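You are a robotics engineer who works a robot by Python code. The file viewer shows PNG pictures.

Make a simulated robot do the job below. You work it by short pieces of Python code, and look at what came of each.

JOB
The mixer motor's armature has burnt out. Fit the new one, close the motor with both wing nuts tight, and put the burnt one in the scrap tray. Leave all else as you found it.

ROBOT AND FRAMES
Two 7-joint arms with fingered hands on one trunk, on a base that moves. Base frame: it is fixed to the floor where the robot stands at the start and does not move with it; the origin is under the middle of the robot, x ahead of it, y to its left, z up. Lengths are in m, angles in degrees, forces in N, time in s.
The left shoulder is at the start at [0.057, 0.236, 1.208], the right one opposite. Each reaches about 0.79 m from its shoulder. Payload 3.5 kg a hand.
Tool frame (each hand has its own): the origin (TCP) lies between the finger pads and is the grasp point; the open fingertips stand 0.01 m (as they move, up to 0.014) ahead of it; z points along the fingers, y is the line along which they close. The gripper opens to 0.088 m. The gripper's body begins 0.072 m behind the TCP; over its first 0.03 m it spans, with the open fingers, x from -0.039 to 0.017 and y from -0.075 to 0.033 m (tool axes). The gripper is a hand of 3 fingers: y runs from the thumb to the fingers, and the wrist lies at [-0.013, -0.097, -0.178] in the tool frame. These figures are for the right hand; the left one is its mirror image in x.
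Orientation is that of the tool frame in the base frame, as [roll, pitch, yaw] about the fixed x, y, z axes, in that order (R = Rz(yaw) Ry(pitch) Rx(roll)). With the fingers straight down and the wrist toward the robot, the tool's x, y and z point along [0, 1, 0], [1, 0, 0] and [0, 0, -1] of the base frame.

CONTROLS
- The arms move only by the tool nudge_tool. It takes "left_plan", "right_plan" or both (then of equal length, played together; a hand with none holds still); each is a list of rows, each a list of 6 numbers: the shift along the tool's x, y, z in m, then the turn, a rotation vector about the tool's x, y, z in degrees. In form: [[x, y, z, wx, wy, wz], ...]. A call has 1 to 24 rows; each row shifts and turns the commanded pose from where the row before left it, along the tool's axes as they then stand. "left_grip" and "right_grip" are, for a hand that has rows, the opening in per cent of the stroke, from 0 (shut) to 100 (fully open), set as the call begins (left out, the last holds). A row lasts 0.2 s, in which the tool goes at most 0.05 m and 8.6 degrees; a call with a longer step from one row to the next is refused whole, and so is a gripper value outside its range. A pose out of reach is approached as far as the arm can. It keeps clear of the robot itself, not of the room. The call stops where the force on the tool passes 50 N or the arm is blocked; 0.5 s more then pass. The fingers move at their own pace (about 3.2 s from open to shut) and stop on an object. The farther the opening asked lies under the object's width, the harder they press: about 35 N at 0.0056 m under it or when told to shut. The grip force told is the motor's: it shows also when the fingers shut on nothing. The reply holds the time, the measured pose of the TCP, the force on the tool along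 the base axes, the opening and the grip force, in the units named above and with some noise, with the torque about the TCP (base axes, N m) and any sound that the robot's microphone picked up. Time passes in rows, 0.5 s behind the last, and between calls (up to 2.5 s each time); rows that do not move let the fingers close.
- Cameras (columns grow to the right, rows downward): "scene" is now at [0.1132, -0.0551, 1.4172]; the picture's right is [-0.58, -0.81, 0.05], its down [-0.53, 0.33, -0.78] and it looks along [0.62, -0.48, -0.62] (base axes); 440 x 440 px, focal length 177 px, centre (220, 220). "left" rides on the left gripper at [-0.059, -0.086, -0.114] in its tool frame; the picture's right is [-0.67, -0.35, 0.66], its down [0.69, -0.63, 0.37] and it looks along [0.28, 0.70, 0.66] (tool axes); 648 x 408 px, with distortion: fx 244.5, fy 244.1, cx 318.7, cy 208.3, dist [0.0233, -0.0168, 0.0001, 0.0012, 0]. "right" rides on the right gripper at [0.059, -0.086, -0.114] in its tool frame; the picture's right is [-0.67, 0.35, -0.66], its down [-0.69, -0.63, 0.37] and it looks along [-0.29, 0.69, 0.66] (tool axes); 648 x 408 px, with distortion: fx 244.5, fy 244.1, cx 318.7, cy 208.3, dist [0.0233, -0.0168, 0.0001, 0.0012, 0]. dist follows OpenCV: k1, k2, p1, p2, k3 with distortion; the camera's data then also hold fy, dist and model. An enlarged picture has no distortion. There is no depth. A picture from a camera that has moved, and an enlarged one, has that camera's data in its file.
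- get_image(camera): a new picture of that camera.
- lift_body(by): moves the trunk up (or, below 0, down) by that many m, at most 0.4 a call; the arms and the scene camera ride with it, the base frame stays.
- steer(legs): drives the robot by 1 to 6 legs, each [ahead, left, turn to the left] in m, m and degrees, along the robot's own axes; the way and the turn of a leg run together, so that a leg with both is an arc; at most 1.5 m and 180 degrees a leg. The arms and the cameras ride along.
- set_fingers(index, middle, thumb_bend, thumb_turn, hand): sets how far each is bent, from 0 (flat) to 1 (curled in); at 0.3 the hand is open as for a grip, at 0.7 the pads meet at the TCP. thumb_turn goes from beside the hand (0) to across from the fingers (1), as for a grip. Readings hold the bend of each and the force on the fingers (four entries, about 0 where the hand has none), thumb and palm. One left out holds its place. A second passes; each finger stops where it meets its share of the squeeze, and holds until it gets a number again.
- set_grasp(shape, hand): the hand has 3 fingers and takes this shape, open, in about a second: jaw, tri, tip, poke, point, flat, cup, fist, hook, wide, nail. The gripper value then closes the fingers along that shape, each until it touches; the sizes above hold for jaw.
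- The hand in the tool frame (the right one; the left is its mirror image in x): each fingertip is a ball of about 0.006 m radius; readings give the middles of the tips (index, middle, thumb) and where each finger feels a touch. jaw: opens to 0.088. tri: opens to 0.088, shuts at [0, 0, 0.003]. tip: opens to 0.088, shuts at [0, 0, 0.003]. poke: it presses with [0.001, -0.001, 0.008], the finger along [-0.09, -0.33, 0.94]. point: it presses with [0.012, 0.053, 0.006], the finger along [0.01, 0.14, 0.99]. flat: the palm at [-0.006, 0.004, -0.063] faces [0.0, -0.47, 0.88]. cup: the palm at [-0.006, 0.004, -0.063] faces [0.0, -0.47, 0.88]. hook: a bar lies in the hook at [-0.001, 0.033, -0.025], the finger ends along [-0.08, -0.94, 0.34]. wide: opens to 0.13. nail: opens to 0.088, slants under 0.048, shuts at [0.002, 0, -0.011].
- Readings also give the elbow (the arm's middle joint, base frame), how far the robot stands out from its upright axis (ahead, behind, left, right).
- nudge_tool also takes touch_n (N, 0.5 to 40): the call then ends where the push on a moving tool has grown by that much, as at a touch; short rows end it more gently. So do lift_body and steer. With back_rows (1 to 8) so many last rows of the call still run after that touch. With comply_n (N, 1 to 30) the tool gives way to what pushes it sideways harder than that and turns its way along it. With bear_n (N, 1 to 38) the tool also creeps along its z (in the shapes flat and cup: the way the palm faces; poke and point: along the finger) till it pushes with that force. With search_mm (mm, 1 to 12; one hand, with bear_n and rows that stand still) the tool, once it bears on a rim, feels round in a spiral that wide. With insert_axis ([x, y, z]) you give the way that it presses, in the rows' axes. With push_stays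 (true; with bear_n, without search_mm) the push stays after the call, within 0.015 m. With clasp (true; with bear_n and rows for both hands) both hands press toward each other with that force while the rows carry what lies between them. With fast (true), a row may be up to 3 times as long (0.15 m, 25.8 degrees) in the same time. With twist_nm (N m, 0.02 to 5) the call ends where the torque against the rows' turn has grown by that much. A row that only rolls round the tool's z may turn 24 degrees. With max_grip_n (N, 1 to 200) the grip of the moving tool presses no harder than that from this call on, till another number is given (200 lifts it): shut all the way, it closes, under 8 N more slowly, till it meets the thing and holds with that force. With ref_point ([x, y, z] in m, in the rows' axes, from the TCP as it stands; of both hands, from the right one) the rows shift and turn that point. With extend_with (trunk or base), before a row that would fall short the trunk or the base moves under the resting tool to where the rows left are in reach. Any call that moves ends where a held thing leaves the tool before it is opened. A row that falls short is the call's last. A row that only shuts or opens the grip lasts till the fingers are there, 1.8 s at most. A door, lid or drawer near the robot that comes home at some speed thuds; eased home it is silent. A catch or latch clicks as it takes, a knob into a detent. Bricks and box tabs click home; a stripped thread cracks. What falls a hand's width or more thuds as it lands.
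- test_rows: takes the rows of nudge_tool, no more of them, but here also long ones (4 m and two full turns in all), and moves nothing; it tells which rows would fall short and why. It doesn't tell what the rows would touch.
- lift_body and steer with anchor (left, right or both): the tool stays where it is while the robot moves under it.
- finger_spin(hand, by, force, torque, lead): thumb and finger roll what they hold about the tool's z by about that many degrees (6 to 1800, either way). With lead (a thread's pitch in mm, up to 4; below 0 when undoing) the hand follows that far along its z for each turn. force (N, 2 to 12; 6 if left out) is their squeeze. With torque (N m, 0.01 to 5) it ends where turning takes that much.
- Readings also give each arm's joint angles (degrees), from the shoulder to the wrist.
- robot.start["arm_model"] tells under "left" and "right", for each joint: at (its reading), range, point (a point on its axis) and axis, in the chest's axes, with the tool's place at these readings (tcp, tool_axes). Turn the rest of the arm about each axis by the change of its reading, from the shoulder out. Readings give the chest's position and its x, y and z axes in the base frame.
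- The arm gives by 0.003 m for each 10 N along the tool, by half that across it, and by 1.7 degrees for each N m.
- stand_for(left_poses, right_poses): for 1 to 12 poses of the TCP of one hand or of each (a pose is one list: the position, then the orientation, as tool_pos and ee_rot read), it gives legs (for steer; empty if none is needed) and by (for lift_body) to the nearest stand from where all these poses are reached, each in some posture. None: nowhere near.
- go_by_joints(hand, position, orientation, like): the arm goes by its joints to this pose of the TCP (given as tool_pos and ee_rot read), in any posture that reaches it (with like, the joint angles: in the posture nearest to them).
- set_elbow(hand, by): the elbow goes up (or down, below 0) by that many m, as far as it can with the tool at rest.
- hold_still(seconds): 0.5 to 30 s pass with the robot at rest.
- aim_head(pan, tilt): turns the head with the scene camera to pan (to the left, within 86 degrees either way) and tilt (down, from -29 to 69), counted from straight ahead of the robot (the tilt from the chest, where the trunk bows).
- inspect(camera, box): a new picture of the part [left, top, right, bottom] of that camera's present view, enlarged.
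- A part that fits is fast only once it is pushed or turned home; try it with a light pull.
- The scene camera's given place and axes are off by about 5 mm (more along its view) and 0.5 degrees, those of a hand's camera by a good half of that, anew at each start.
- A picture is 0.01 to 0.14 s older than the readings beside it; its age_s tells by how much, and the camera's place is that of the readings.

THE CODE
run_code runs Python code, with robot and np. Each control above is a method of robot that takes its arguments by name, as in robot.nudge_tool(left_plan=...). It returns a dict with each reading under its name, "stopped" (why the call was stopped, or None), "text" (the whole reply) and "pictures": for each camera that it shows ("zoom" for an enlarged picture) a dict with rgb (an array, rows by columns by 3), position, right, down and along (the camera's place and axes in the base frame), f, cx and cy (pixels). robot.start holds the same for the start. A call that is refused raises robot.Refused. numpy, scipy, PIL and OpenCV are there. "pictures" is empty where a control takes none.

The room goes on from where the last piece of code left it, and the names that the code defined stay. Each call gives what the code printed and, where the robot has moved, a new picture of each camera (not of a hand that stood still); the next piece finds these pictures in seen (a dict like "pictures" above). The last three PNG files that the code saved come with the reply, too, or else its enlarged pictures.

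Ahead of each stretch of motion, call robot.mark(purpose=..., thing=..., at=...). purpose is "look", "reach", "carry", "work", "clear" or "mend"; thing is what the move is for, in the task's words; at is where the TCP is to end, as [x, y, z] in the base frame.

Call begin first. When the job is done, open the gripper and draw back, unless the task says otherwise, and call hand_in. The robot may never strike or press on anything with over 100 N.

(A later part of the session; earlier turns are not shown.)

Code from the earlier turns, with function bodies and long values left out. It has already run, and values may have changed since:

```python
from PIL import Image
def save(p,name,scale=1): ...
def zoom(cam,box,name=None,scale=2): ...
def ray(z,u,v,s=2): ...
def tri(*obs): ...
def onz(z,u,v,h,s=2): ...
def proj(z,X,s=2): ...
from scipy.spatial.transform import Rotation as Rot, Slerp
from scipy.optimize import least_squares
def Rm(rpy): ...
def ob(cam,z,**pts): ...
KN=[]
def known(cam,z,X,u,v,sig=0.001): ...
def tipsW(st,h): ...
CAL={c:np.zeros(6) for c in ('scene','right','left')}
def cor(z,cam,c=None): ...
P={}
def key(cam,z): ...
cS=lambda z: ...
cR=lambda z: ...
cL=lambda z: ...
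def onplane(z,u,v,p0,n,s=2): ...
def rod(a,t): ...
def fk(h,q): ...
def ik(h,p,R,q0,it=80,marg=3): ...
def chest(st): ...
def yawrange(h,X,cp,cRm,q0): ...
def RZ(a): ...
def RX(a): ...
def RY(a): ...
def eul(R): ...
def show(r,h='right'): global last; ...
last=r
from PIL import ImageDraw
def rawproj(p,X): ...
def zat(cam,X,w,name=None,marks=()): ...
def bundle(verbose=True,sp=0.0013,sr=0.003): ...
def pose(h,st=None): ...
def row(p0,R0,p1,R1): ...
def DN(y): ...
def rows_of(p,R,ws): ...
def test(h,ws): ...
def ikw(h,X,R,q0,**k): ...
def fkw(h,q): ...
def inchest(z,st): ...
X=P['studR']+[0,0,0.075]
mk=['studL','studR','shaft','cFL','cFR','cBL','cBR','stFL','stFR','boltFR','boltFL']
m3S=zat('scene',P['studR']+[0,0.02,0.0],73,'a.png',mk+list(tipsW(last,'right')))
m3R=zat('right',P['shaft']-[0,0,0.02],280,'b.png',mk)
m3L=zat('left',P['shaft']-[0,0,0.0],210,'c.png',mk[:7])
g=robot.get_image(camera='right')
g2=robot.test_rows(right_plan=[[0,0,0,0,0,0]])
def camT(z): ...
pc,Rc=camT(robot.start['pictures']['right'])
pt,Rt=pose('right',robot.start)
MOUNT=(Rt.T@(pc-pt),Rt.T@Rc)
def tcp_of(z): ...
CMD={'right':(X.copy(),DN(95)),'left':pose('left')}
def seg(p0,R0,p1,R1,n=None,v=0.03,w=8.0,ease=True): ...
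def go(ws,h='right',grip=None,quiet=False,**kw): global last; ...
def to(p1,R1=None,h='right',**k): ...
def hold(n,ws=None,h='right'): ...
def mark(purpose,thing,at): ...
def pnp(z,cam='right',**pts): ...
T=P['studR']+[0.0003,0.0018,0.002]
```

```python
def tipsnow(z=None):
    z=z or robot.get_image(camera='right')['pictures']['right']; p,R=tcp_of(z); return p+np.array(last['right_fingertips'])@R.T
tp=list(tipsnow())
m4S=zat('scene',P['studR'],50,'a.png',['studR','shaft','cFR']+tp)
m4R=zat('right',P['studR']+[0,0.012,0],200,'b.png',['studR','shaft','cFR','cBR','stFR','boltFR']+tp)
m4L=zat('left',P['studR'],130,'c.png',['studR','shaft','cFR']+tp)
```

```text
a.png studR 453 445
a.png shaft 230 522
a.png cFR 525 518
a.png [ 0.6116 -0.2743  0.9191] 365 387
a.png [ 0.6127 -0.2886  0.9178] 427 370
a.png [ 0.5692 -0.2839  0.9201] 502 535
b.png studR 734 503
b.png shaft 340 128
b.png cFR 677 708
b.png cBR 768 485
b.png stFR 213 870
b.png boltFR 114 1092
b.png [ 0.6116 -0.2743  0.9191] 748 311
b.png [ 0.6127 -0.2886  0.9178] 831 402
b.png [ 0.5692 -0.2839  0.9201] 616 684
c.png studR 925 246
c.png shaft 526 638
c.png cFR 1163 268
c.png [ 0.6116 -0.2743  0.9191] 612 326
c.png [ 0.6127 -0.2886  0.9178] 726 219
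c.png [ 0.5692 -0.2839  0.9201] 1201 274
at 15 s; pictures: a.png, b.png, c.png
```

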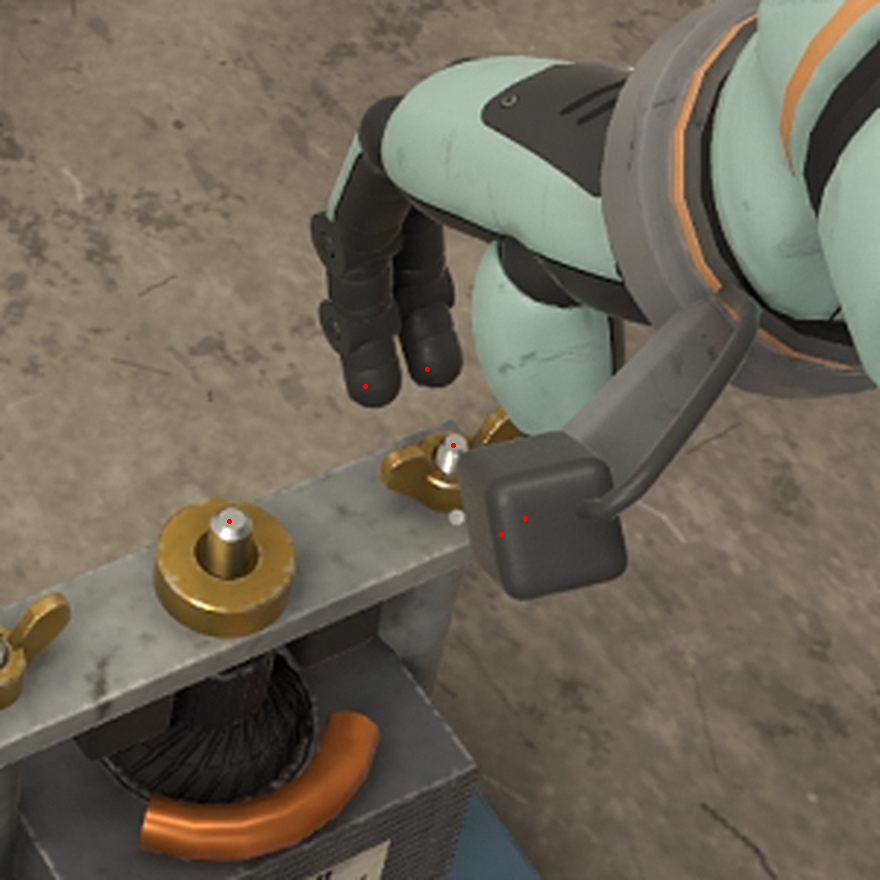

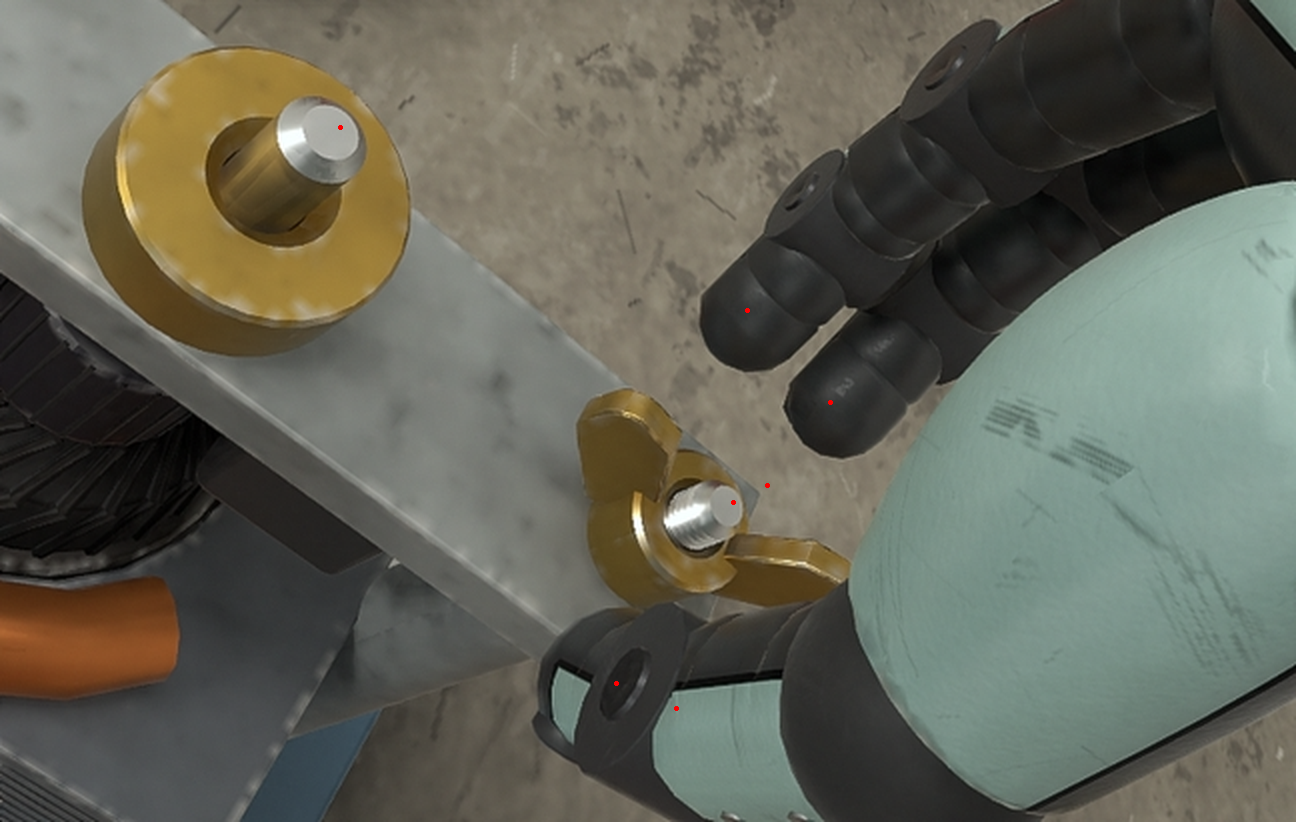

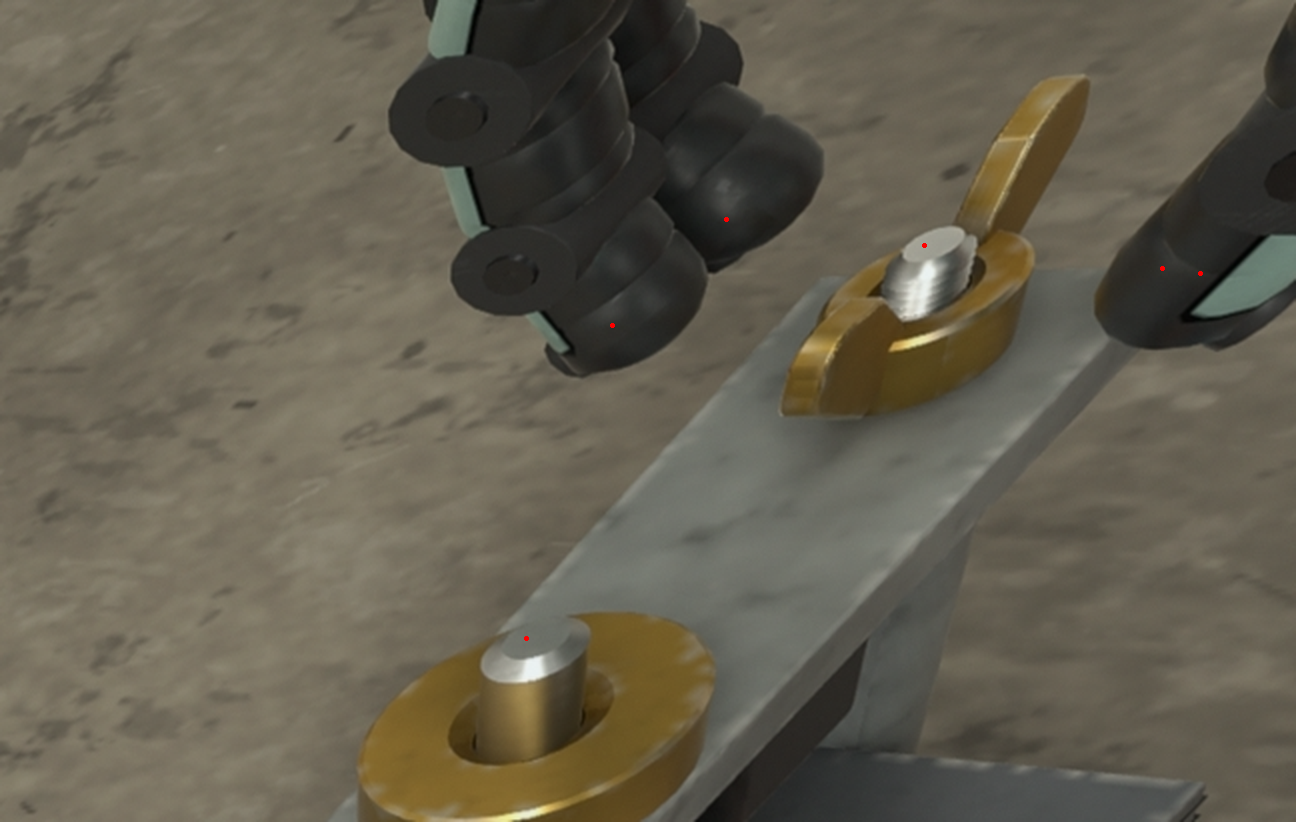

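```python
m4Rw=zat('right',P['shaft']-[0,-0.01,0.03],400,'a.png',mk)
```

```text
a.png studL 486 185
a.png studR 960 574
a.png shaft 768 390
a.png cFL 333 230
a.png cFR 933 674
a.png cBL 468 150
a.png cBR 977 565
a.png stFL 301 504
a.png stFR 706 753
a.png boltFR 657 862
a.png boltFL 116 563
at 15 s; pictures: a.png
```

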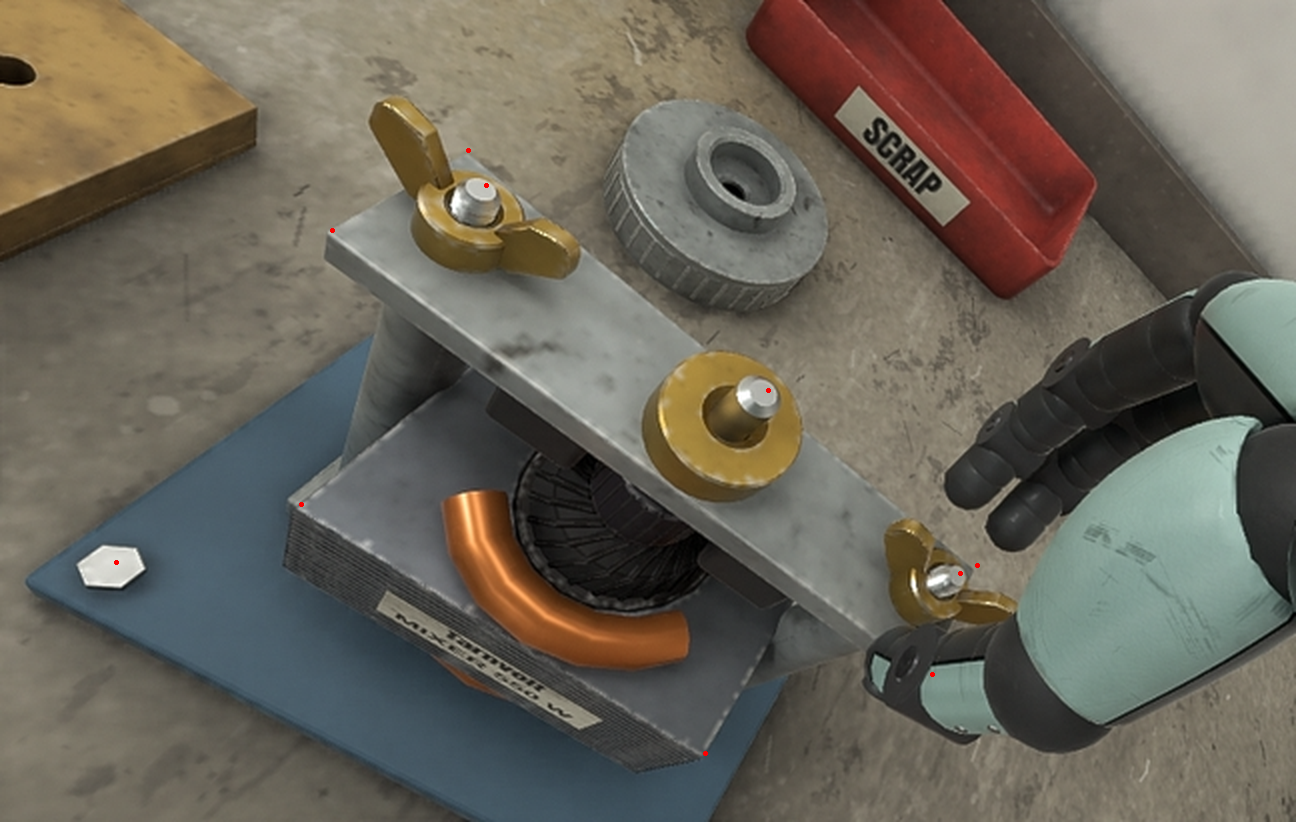

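```python
pts=dict(studL=(481,187),studR=(956,576),shaft=(763,394),cFL=(327,234),cBL=(463,153),cBR=(973,569),stFL=(295,508),stFR=(701,755),boltFL=(110,566),lTL=(860,86),lTR=(971,202),lBL=(835,117),lBR=(945,227),wBR=(257,109))
ob('right',m4Rw,**pts); ob('right',m4R,studR=(728,506),shaft=(331,133),cBR=(759,491))
tp=tipsnow(m4R)
known('right',m4R,tp[0],752,318); known('right',m4R,tp[1],835,406)
known('scene',m4S,tp[0],373,380,0.0015); known('scene',m4S,tp[1],435,361,0.0015)
bundle(verbose=False)
zz,pt,Rt=pnp(m4Rw,**pts)
print('stud in tool',Rt.T@(P['studR']-pt)*1000, P['studR'],P['cFR'],P['cBR'])
def circ(d,z,c,r,col=(255,0,0),R=np.eye(3)):
    pts=[tuple(proj(z,np.array(c)+r*R@np.array([np.cos(t),np.sin(t),0]))) for t in np.linspace(0,2*np.pi,49)]
    d.line(pts,fill=col,width=1)
def big(z): 
    im=Image.fromarray(z['rgb']); return im.resize((im.width*2,im.height*2),Image.LANCZOS)
def same(z,zz):
    o=dict(z)
    for k in ('position','right','down','along'): o[k]=zz[k]
    return o
z=same(m4R,zz); im=big(z); d=ImageDraw.Draw(im)
zb=np.mean([P[k][2] for k in ('cFL','cFR','cBL','cBR')]); print(zb)
c=P['studR'].copy(); c[2]=zb
circ(d,z,c,0.008); circ(d,z,c+[0,0,0.008],0.008,(0,255,0))
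c=(P['studR']+P['studL'])/2; c[2]=zb
circ(d,z,c,0.014); circ(d,z,c+[0,0,0.008],0.014,(0,255,0))
im.save('a.png')
```

```text
scene [1.8898 1.8936 0.0407] [ 0.304  -0.2576  0.1602] sd [1.7 1.7 1.8] [0.16 0.15 0.16]
right [ 2.697  -0.9793 -1.7493] [0.0981 0.0937 0.0765] sd [0.7 0.7 2. ] [0.15 0.16 0.15]
left [2.5792 3.2751 4.4512] [-0.1885  0.3536 -0.0181] sd [0.8 0.8 2. ] [0.17 0.18 0.15]
 pose err scene [ 0.  -0.7 -0.1] [ 0.04 -0.1  -0.02]
 pose err right [-0.3  0.7 -0. ] [0.05 0.08 0.08]
 pose err left [-0.6  0.3 -0.5] [-0.02  0.03 -0.06]
 pose err scene [ 0.1 -0.1  0.5] [0.02 0.01 0.04]
 pose err scene [ 0.1  0.3 -0.1] [-0.03 -0.04 -0.03]
 pose err right [ 0.2 -0.2  0.9] [-0.05 -0.06 -0.03]
 pose err left [0.5 0.6 0.2] [-0.01  0.09  0.1 ]
 pose err scene [ 0.2 -0.2 -0.1] [-0.03 -0.03  0.01]
 pose err right [-0.8 -1.  -1.1] [-0.   -0.03 -0.06]
 pose err right [0.4 0.  0.2] [ 0.04 -0.02 -0.01]
rms px 1.0319647052215708 worst [('scene', 'trBR', array([2.8, 5.3])), ('scene', 'studL', array([ 0.6, -4. ])), ('left', 'trBR', array([-3.7, -0.1])), ('right', 'cFL', array([-3.4,  0.9]))]
pnp rms 0.675 tcp read [ 0.5913 -0.2818  0.922 ] tcp in model [ 0.5917 -0.2817  0.9223] diff mm [0.5 0.1 0.3] rot [0.03 0.   0.01]
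stud in tool [-1.3596 -0.5743  1.5288] [ 0.5913 -0.2831  0.9207] [ 0.5798 -0.296   0.906 ] [ 0.6074 -0.2917  0.9059]
0.9063425595097323
at 15 s; pictures: a.png
```

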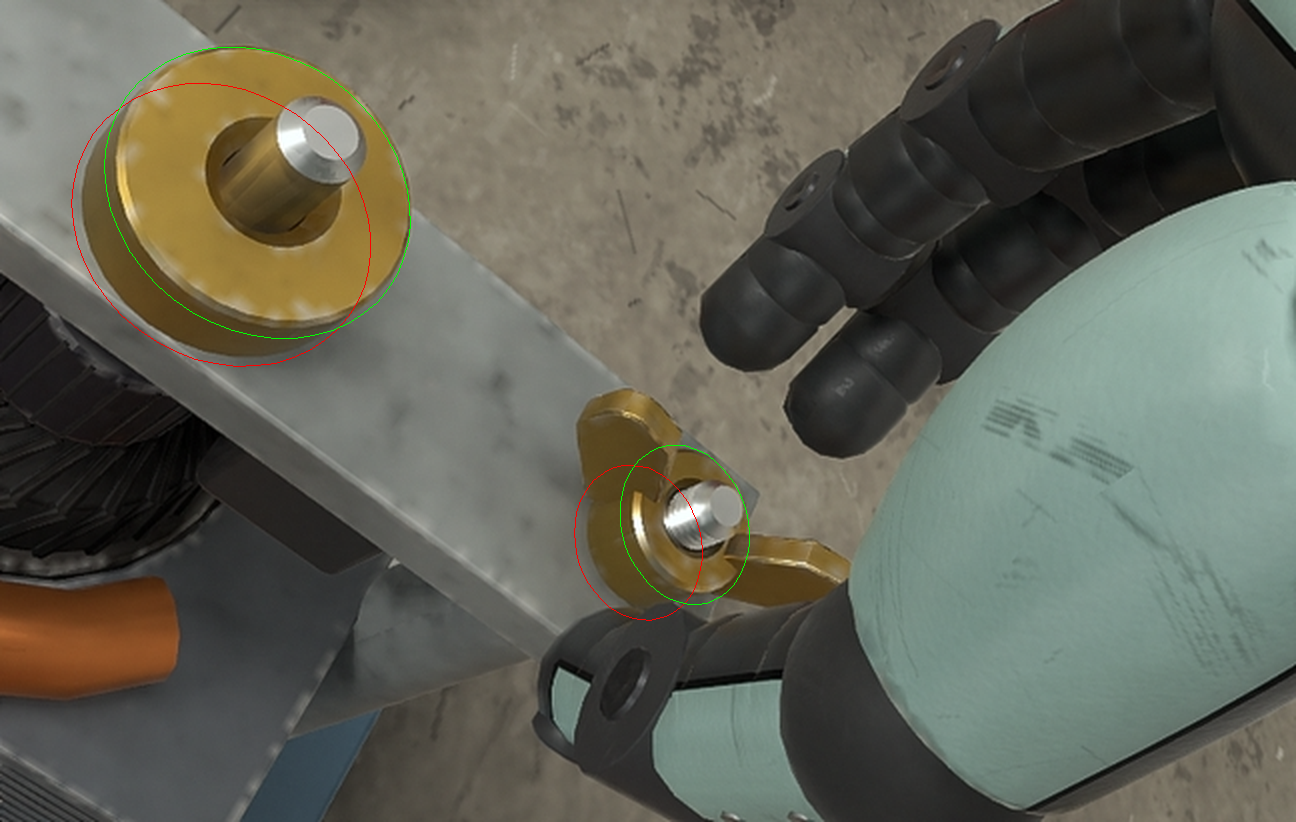

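```python
T=np.array([0.5903,-0.2817,0.9205])
ws=to(T,n=3)+[(T-[0,0,0.0005*i],DN(95)) for i in range(1,13)]
r=go(ws,grip=18,touch_n=2.0)
print(r['text'][-400:])
```

```text
t 16.2 stopped: stopped in row 3 (right hand): the force on the tool changed by as much as was asked; the commanded pose now lies on the row's line, as far along as the tool got
  right {'tool_pos': [0.5906, -0.2824, 0.9236], 'ee_rot': [179.9, -0.3, 95.1], 'force': [-0.2, -0.2, 0.7], 'torque': [0.0, -0.01, 0.02], 'opening': 0.0146, 'grip_force': 0.1, 'shape': 'jaw', 'bend': [0.61, 0.63, 0.66, 1.0], 'finger forces': [0.0, 0.0, 0.1, 0.1, 0.1, 0.0], 'fingertips': [[0.0053, 0.0157, 0.0043], [-0.0094, 0.0143, 0.0032], [-0.0003, -0.0191, 0.0037]], 'joint angles': [4.2, 51.1, -3.2, 134.4, 65.0, -102.2, 70.9], 'elbow': [0.2933, -0.4858, 1.0052]}
   ["right joints allow a turn about the tool's z of: [40.0, -300.0]", "stopped in row 3 (right hand): the force on the tool changed by as much as was asked; the commanded pose now lies on the row's line, as far along as the tool got"]
   meas-cmd mm [ 0.3 -0.7  9.1] deg [ 0.3 -0.1  0.1]
x, y, heading: [0.154, -0.0262, 8.5]
stands out: [0.438, 0.256, 0.344, 0.552]
chest position: [0.157, -0.0295, 1.1972]
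chest axes: [[0.985, 0.1472, -0.0904], [-0.1476, 0.989, 0.0013], [0.0896, 0.012, 0.9959]]
head pan, tilt: [-28.1, 45.0]
stopped in row 3 (right hand): the force on the tool changed by as much as was asked; the commanded pose now lies on the row's line, as far along as the tool got
at 16 s; pictures: scene, right
```

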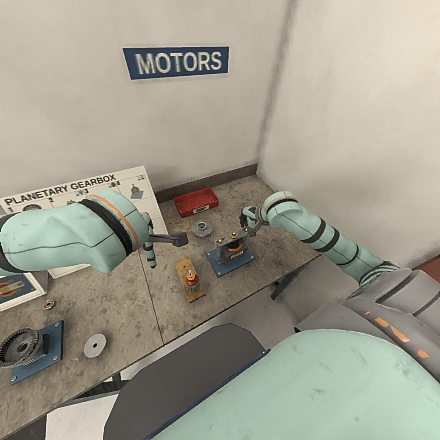

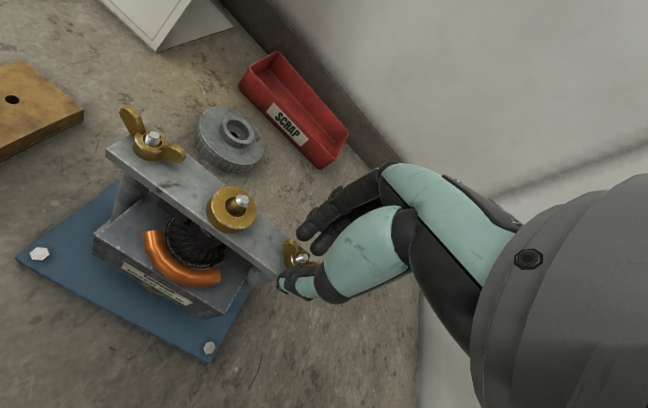

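```python
tp=list(tipsnow())
m5S=zat('scene',P['studR'],50,'a.png',['studR']+tp)
m5R=zat('right',P['studR']+[0,0.012,0],200,'b.png',['studR','shaft']+tp)
m5L=zat('left',P['studR'],130,'c.png',['studR','shaft']+tp)
print(tcp_of(m5R)[0],tcp_of(m4R)[0],tcp_of(r['pictures']['right'])[0] if 'right' in r['pictures'] else None)
print(robot.test_rows(right_plan=[[0,0,0,0,0,0]])['text'])
```

```text
a.png studR 456 442
a.png [ 0.6068 -0.2737  0.9173] 378 406
a.png [ 0.6066 -0.2885  0.9184] 447 385
a.png [ 0.5726 -0.2823  0.9179] 492 525
b.png studR 733 501
b.png shaft 339 129
b.png [ 0.6068 -0.2737  0.9173] 720 342
b.png [ 0.6066 -0.2885  0.9184] 816 439
b.png [ 0.5726 -0.2823  0.9179] 616 651
c.png studR 925 250
c.png shaft 527 643
c.png [ 0.6068 -0.2737  0.9173] 663 341
c.png [ 0.6066 -0.2885  0.9184] 800 212
c.png [ 0.5726 -0.2823  0.9179] 1144 298
[ 0.5916 -0.2804  0.9216] [ 0.5913 -0.2818  0.922 ] None
every row is in reach
right fingertips at the last pose, as now bent (base frame): [[0.606, -0.276, 0.919], [0.606, -0.29, 0.92], [0.572, -0.284, 0.919]]
at 16 s; pictures: scene, a.png, b.png, c.png
```

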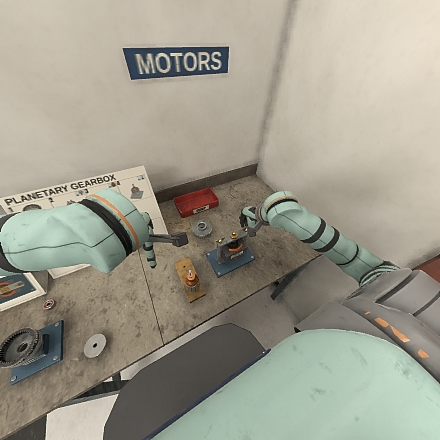

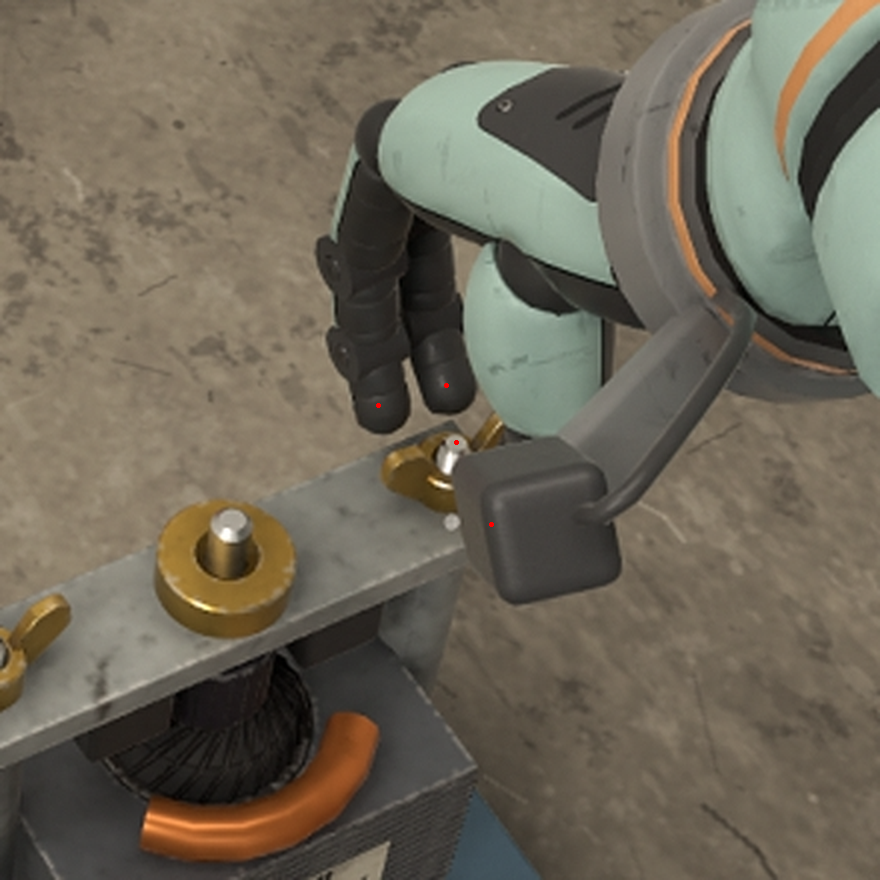

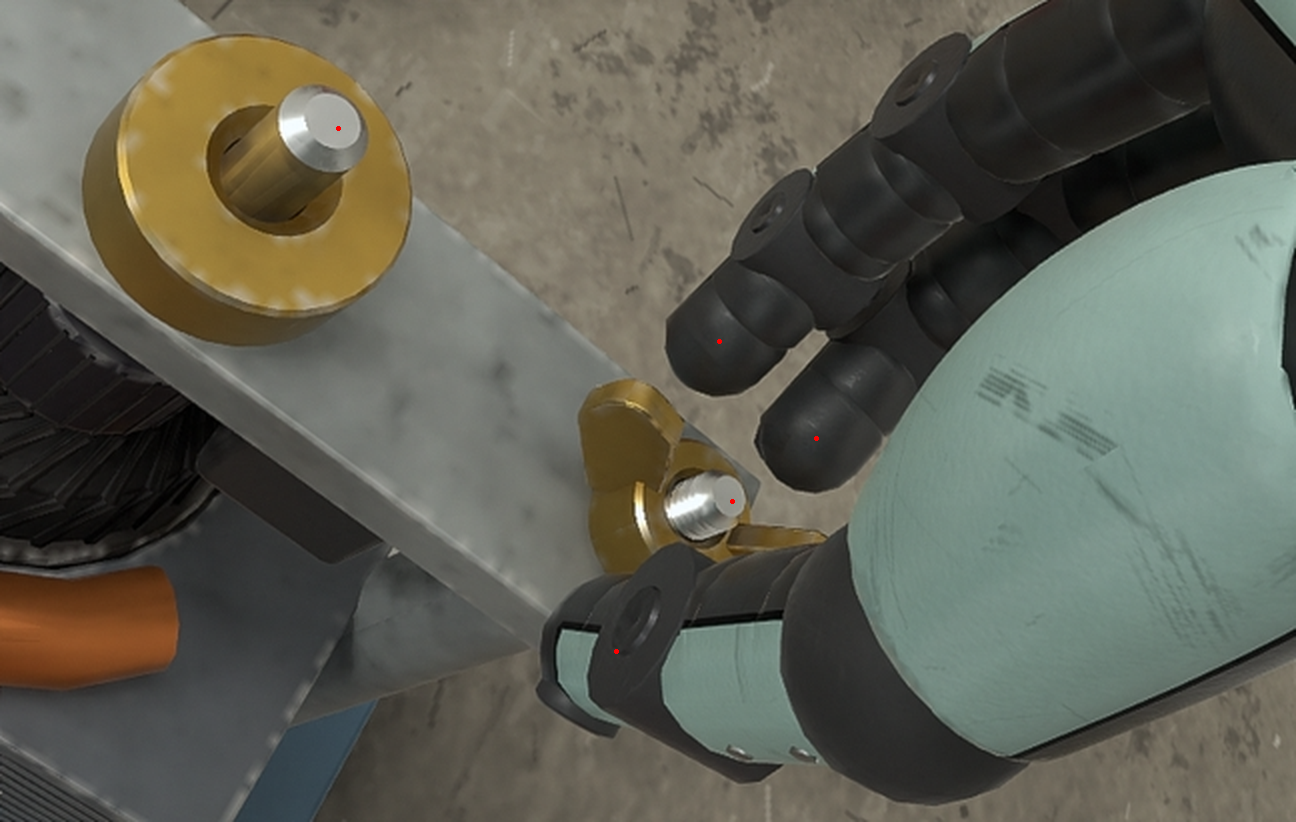

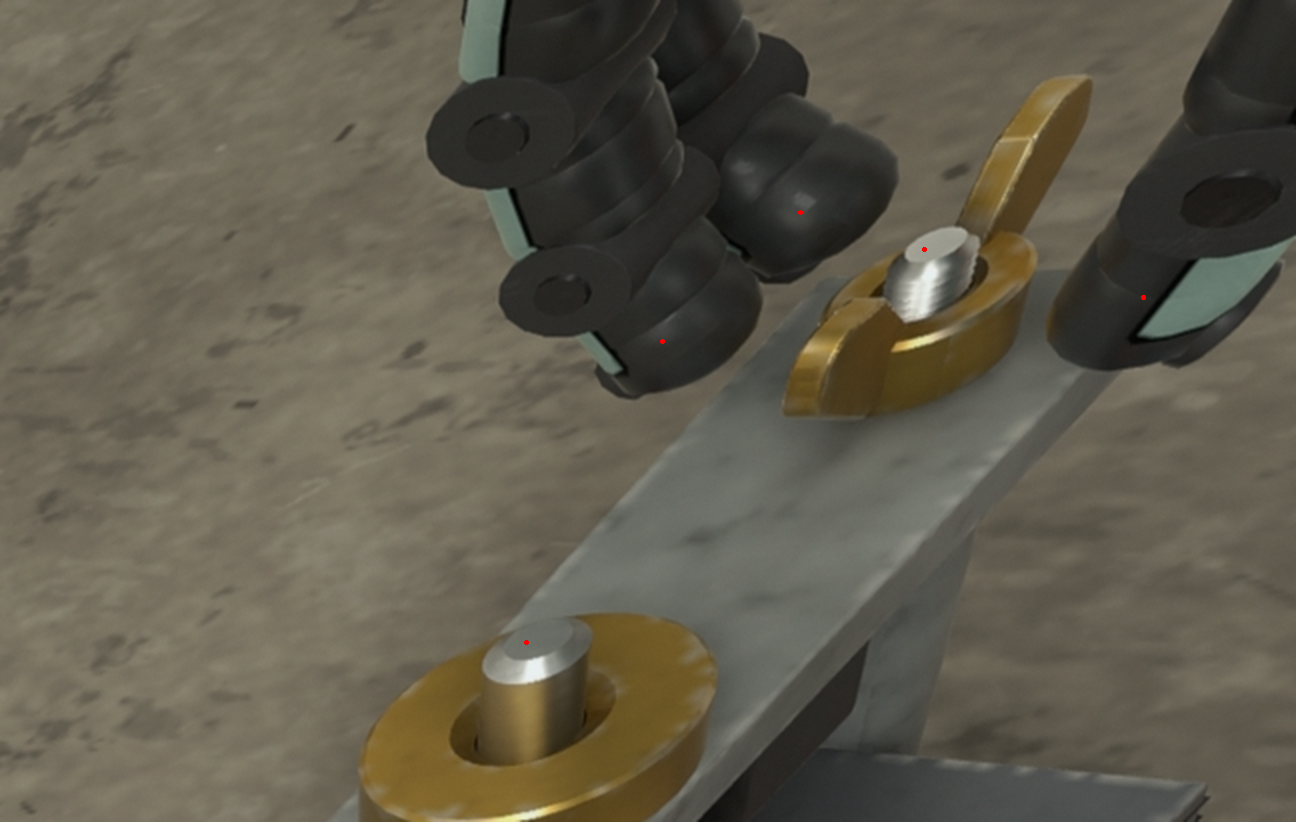

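```python
r=robot.hold_still(seconds=0.5); show(r)
g=robot.get_image(camera='right')['pictures']['right']; p,R=tcp_of(g); print(p,np.round(eul(R),2))
```

```text
t 16.7 stopped: None
  right {'tool_pos': [0.5904, -0.2823, 0.9238], 'ee_rot': [179.9, -0.3, 95.1], 'force': [-0.8, 0.1, 0.3], 'mean force': [0.19, 0.08, 0.03], 'torque': [0.0, -0.04, -0.01], 'opening': 0.017, 'grip_force': 0.1, 'shape': 'jaw', 'bend': [0.63, 0.63, 0.63, 1.0], 'finger forces': [0.0, 0.1, 0.1, 0.1, 0.0, 0.1], 'fingertips': [[0.0051, 0.0138, 0.0023], [-0.0094, 0.0143, 0.0032], [0.0002, -0.0154, 0.003]], 'joint angles': [4.2, 51.1, -3.3, 134.4, 65.0, -102.2, 70.9], 'elbow': [0.2933, -0.4858, 1.0052]}
[ 0.5914 -0.2803  0.9217] [-179.99   -0.24   94.9 ]
at 17 s; pictures: scene
```

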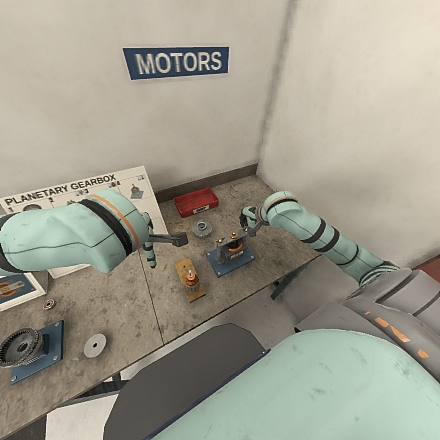

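```python
def now(pr=True):
    g=robot.get_image(camera='right')['pictures']['right']; p,R=tcp_of(g)
    if pr: print('   cam-tcp',p,np.round(eul(R),1),'minus cmd',((p-CMD['right'][0])*1000).round(1))
    return p,R
T=CMD['right'][0]+[-0.0009,-0.001,-0.003]
ws=to(T,DN(95),n=2)+[(T-[0,0,0.0006*i],DN(95)) for i in range(1,12)]
r=go(ws,touch_n=3.0); now()
```

```text
t 19.1 stopped: stopped in row 9 (right hand): the force on the tool changed by as much as was asked; the commanded pose now lies on the row's line, as far along as the tool got
  right {'tool_pos': [0.5914, -0.2837, 0.9179], 'ee_rot': [-179.8, 0.2, 95.0], 'force': [1.2, -1.1, 2.1], 'torque': [-0.02, -0.01, 0.02], 'opening': 0.0165, 'grip_force': 0.1, 'shape': 'jaw', 'bend': [0.63, 0.63, 0.63, 1.0], 'finger forces': [0.0, 1.8, 0.1, 0.1, 0.0, 0.0], 'fingertips': [[0.0051, 0.0138, 0.0023], [-0.0094, 0.0143, 0.0032], [0.0002, -0.0154, 0.003]], 'touch': [None, [-0.0061, 0.0121, 0.0104], None], 'joint angles': [3.9, 50.9, -3.8, 133.8, 63.9, -101.6, 70.2], 'elbow': [0.292, -0.4854, 1.0023]}
   ["right joints allow a turn about the tool's z of: [80.0, -300.0]", "stopped in row 9 (right hand): the force on the tool changed by as much as was asked; the commanded pose now lies on the row's line, as far along as the tool got"]
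   meas-cmd mm [ 1.7 -0.3  3.9] deg [-0.2  0.2 -0. ]
   cam-tcp [ 0.5924 -0.2818  0.9159] [-179.8    0.2   94.8] minus cmd [ 1.   1.9 -2. ]
at 19 s; pictures: scene, right
```

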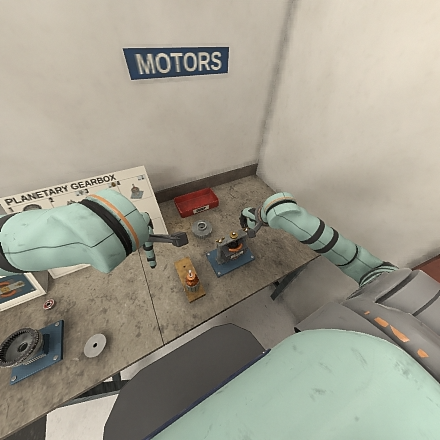

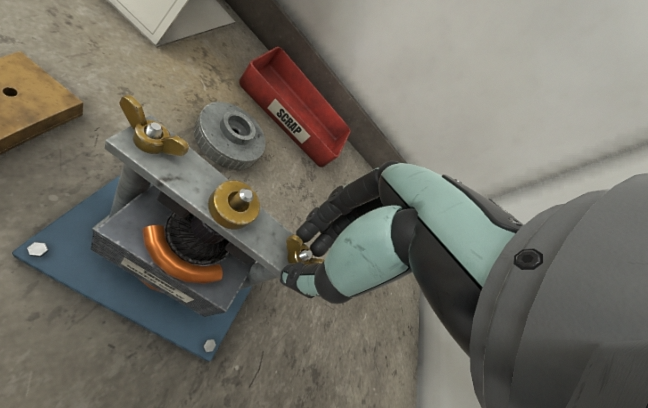

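```python
T=CMD['right'][0]+[-0.0012,0.0002,0.0004]
ws=[(T,DN(95))]*4
r=go(ws,grip=0,max_grip_n=20); now()
m6R=zat('right',P['studR']+[0,0.012,0],200,'b.png',['studR','shaft'])
m6L=zat('left',P['studR'],130,'c.png',['studR','shaft'])
```

```text
t 20.4 stopped: None
  right {'tool_pos': [0.5883, -0.2828, 0.917], 'ee_rot': [-179.8, 0.2, 95.0], 'force': [-1.4, -0.6, 2.0], 'mean force': [0.39, -0.59, 2.29], 'torque': [-0.02, -0.06, 0.04], 'opening': 0.0077, 'grip_force': 15.7, 'shape': 'jaw', 'bend': [0.69, 0.67, 0.67, 1.0], 'finger forces': [7.6, 8.6, 0.0, 0.0, 15.4, 0.0], 'fingertips': [[0.0065, 0.0096, 0.0027], [-0.0091, 0.0095, 0.0034], [-0.0001, -0.008, 0.0025]], 'touch': [[0.0029, 0.0064, 0.0024], [-0.0075, 0.0072, 0.0049], [-0.0004, -0.0051, 0.0033]], 'joint angles': [3.6, 50.9, -3.9, 134.2, 63.8, -101.8, 70.5], 'elbow': [0.2908, -0.4866, 1.0035]}
   ["right joints allow a turn about the tool's z of: [80.0, -300.0]"]
   meas-cmd mm [-1.9  0.7 -1.3] deg [-0.2  0.2 -0. ]
   cam-tcp [ 0.588  -0.2817  0.917 ] [-179.7    0.3   95. ] minus cmd [-2.2  1.8 -1.3]
b.png studR 731 501
b.png shaft 344 117
c.png studR 954 237
c.png shaft 554 632
at 20 s; pictures: scene, right, b.png, c.png
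```

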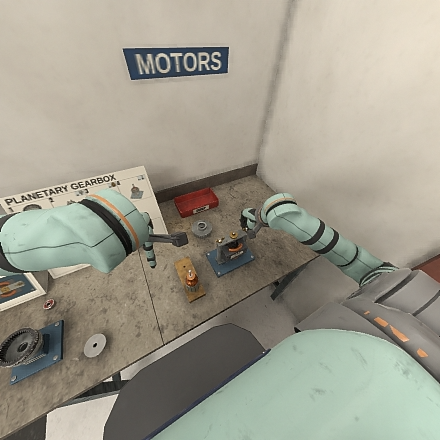

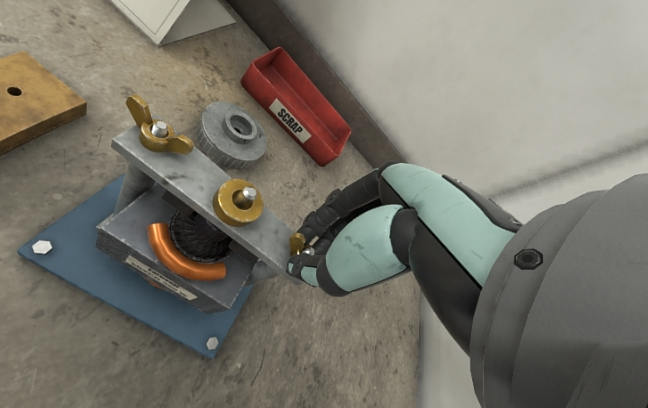

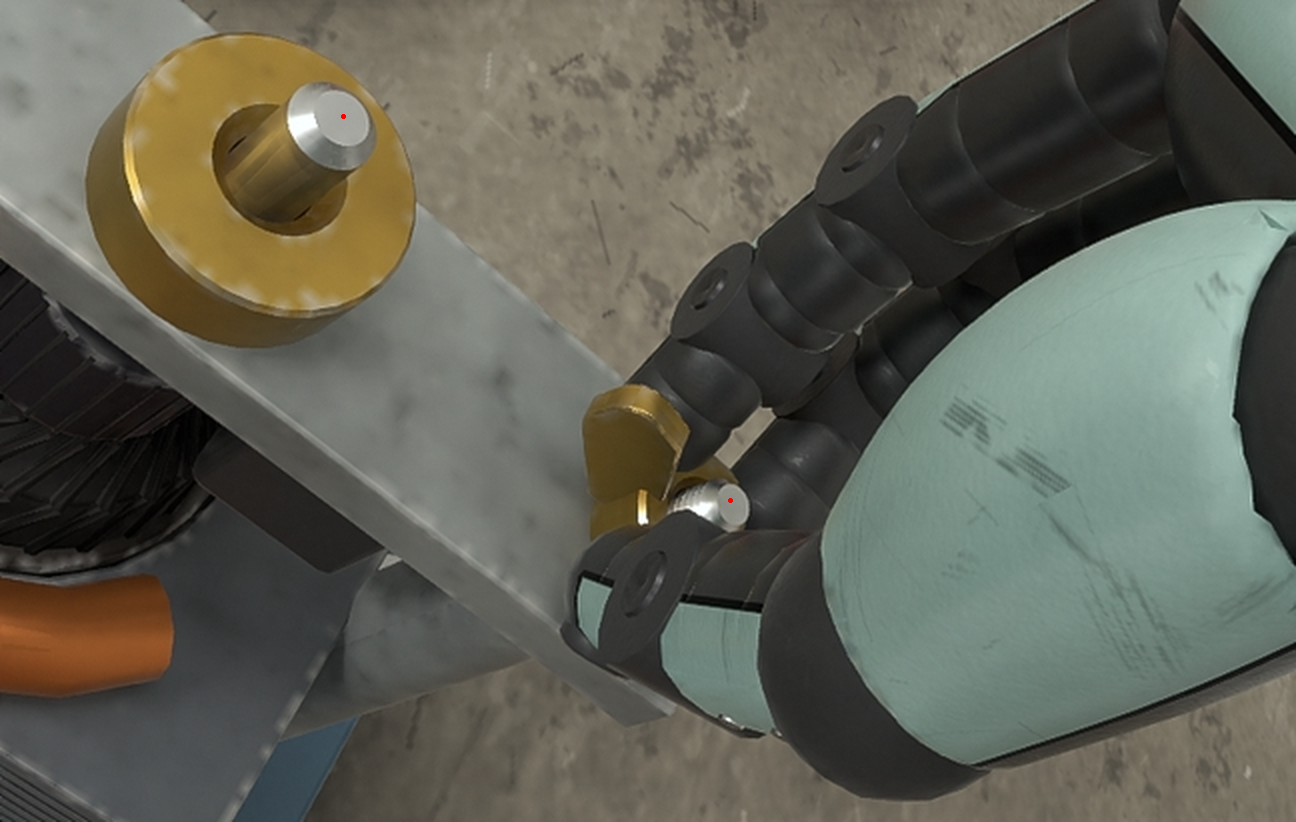

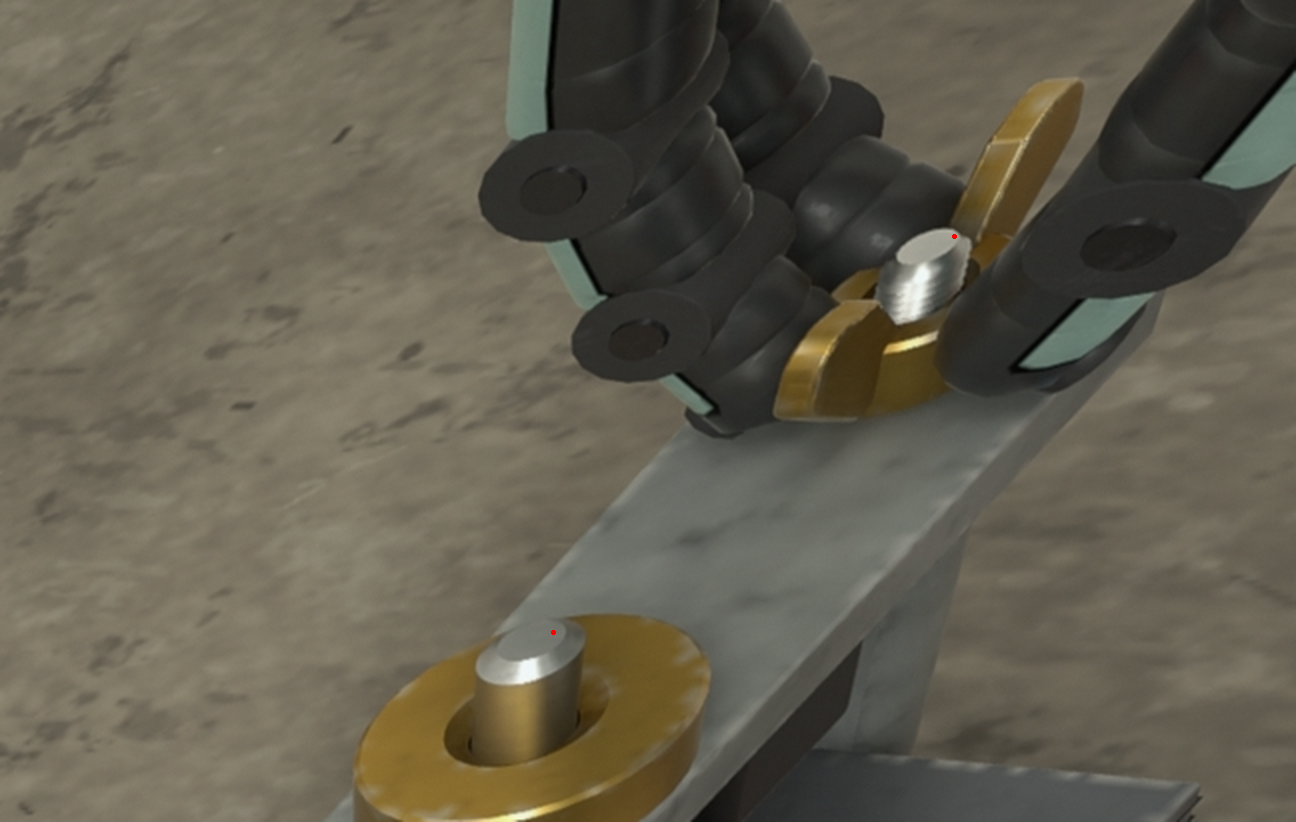

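```python
G=np.array([-0.0017,0.0022,0])
def roll(steps,dz=0.0,grip=None,quiet=False,**kw):
    """steps: yaw increments (deg, + = anticlockwise from above) about the hub"""
    global last
    tot=sum(abs(s) for s in steps)
    rows=[[0,0,-dz*abs(s)/tot,0,0,-float(s)] for s in steps]
    a=dict(right_plan=rows,ref_point=[float(x) for x in G])
    if grip is not None: a['right_grip']=grip
    r=robot.nudge_tool(**a,**kw); last=r
    p,R=CMD['right']; S=p+R@G; R1=R@RZ(-sum(steps)); CMD['right']=(S-R1@G-dz*R[:,2],R1)
    p,R=pose('right',r)
    if not quiet: show(r)
    print('   meas-cmd mm',((p-CMD['right'][0])*1000).round(1),'deg',Rot.from_matrix(R@CMD['right'][1].T).as_rotvec(degrees=True).round(1))
    if r['stopped'] or any(k in kw for k in ('comply_n','bear_n')): CMD['right']=(p,R)
    return r
mark('work','right wing nut',CMD['right'][0])
r=roll([5,8,8,8,8,8,8,7],twist_nm=1.2); now()
m7R=zat('right',P['studR']+[0,0.0,0],200,'b.png',['studR','shaft'])
m7S=zat('scene',P['studR'],50,'a.png',['studR'])
```

```text
t 22.5 stopped: None
  right {'tool_pos': [0.5891, -0.2855, 0.9174], 'ee_rot': [179.4, 0.2, 155.2], 'force': [-2.8, 0.2, 0.2], 'torque': [-0.02, -0.03, -0.02], 'opening': 0.0055, 'grip_force': 20.1, 'shape': 'jaw', 'bend': [0.69, 0.68, 0.68, 1.0], 'finger forces': [9.9, 6.9, 0.0, 0.1, 17.6, 0.1], 'fingertips': [[0.0068, 0.0076, 0.0029], [-0.0099, 0.0088, 0.0027], [-0.0005, -0.0068, 0.002]], 'touch': [[0.0063, 0.0064, 0.0027], [-0.0065, 0.0052, 0.0036], [-0.0001, -0.0043, 0.0012]], 'joint angles': [5.7, 60.0, 0.1, 116.2, 106.8, -84.5, -8.6], 'elbow': [0.3059, -0.511, 1.0443]}
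   ["right joints allow a turn about the tool's z of: [100.0, -240.0]"]
   meas-cmd mm [-1.   0.8 -0.9] deg [ 0.5 -0.4  0.2]
   cam-tcp [ 0.5884 -0.2849  0.9167] [179.6   0.2 155.2] minus cmd [-1.7  1.4 -1.6]
b.png studR 650 415
b.png shaft 652 -68
a.png studR 453 457
at 22 s; pictures: scene, right, b.png, a.png
```

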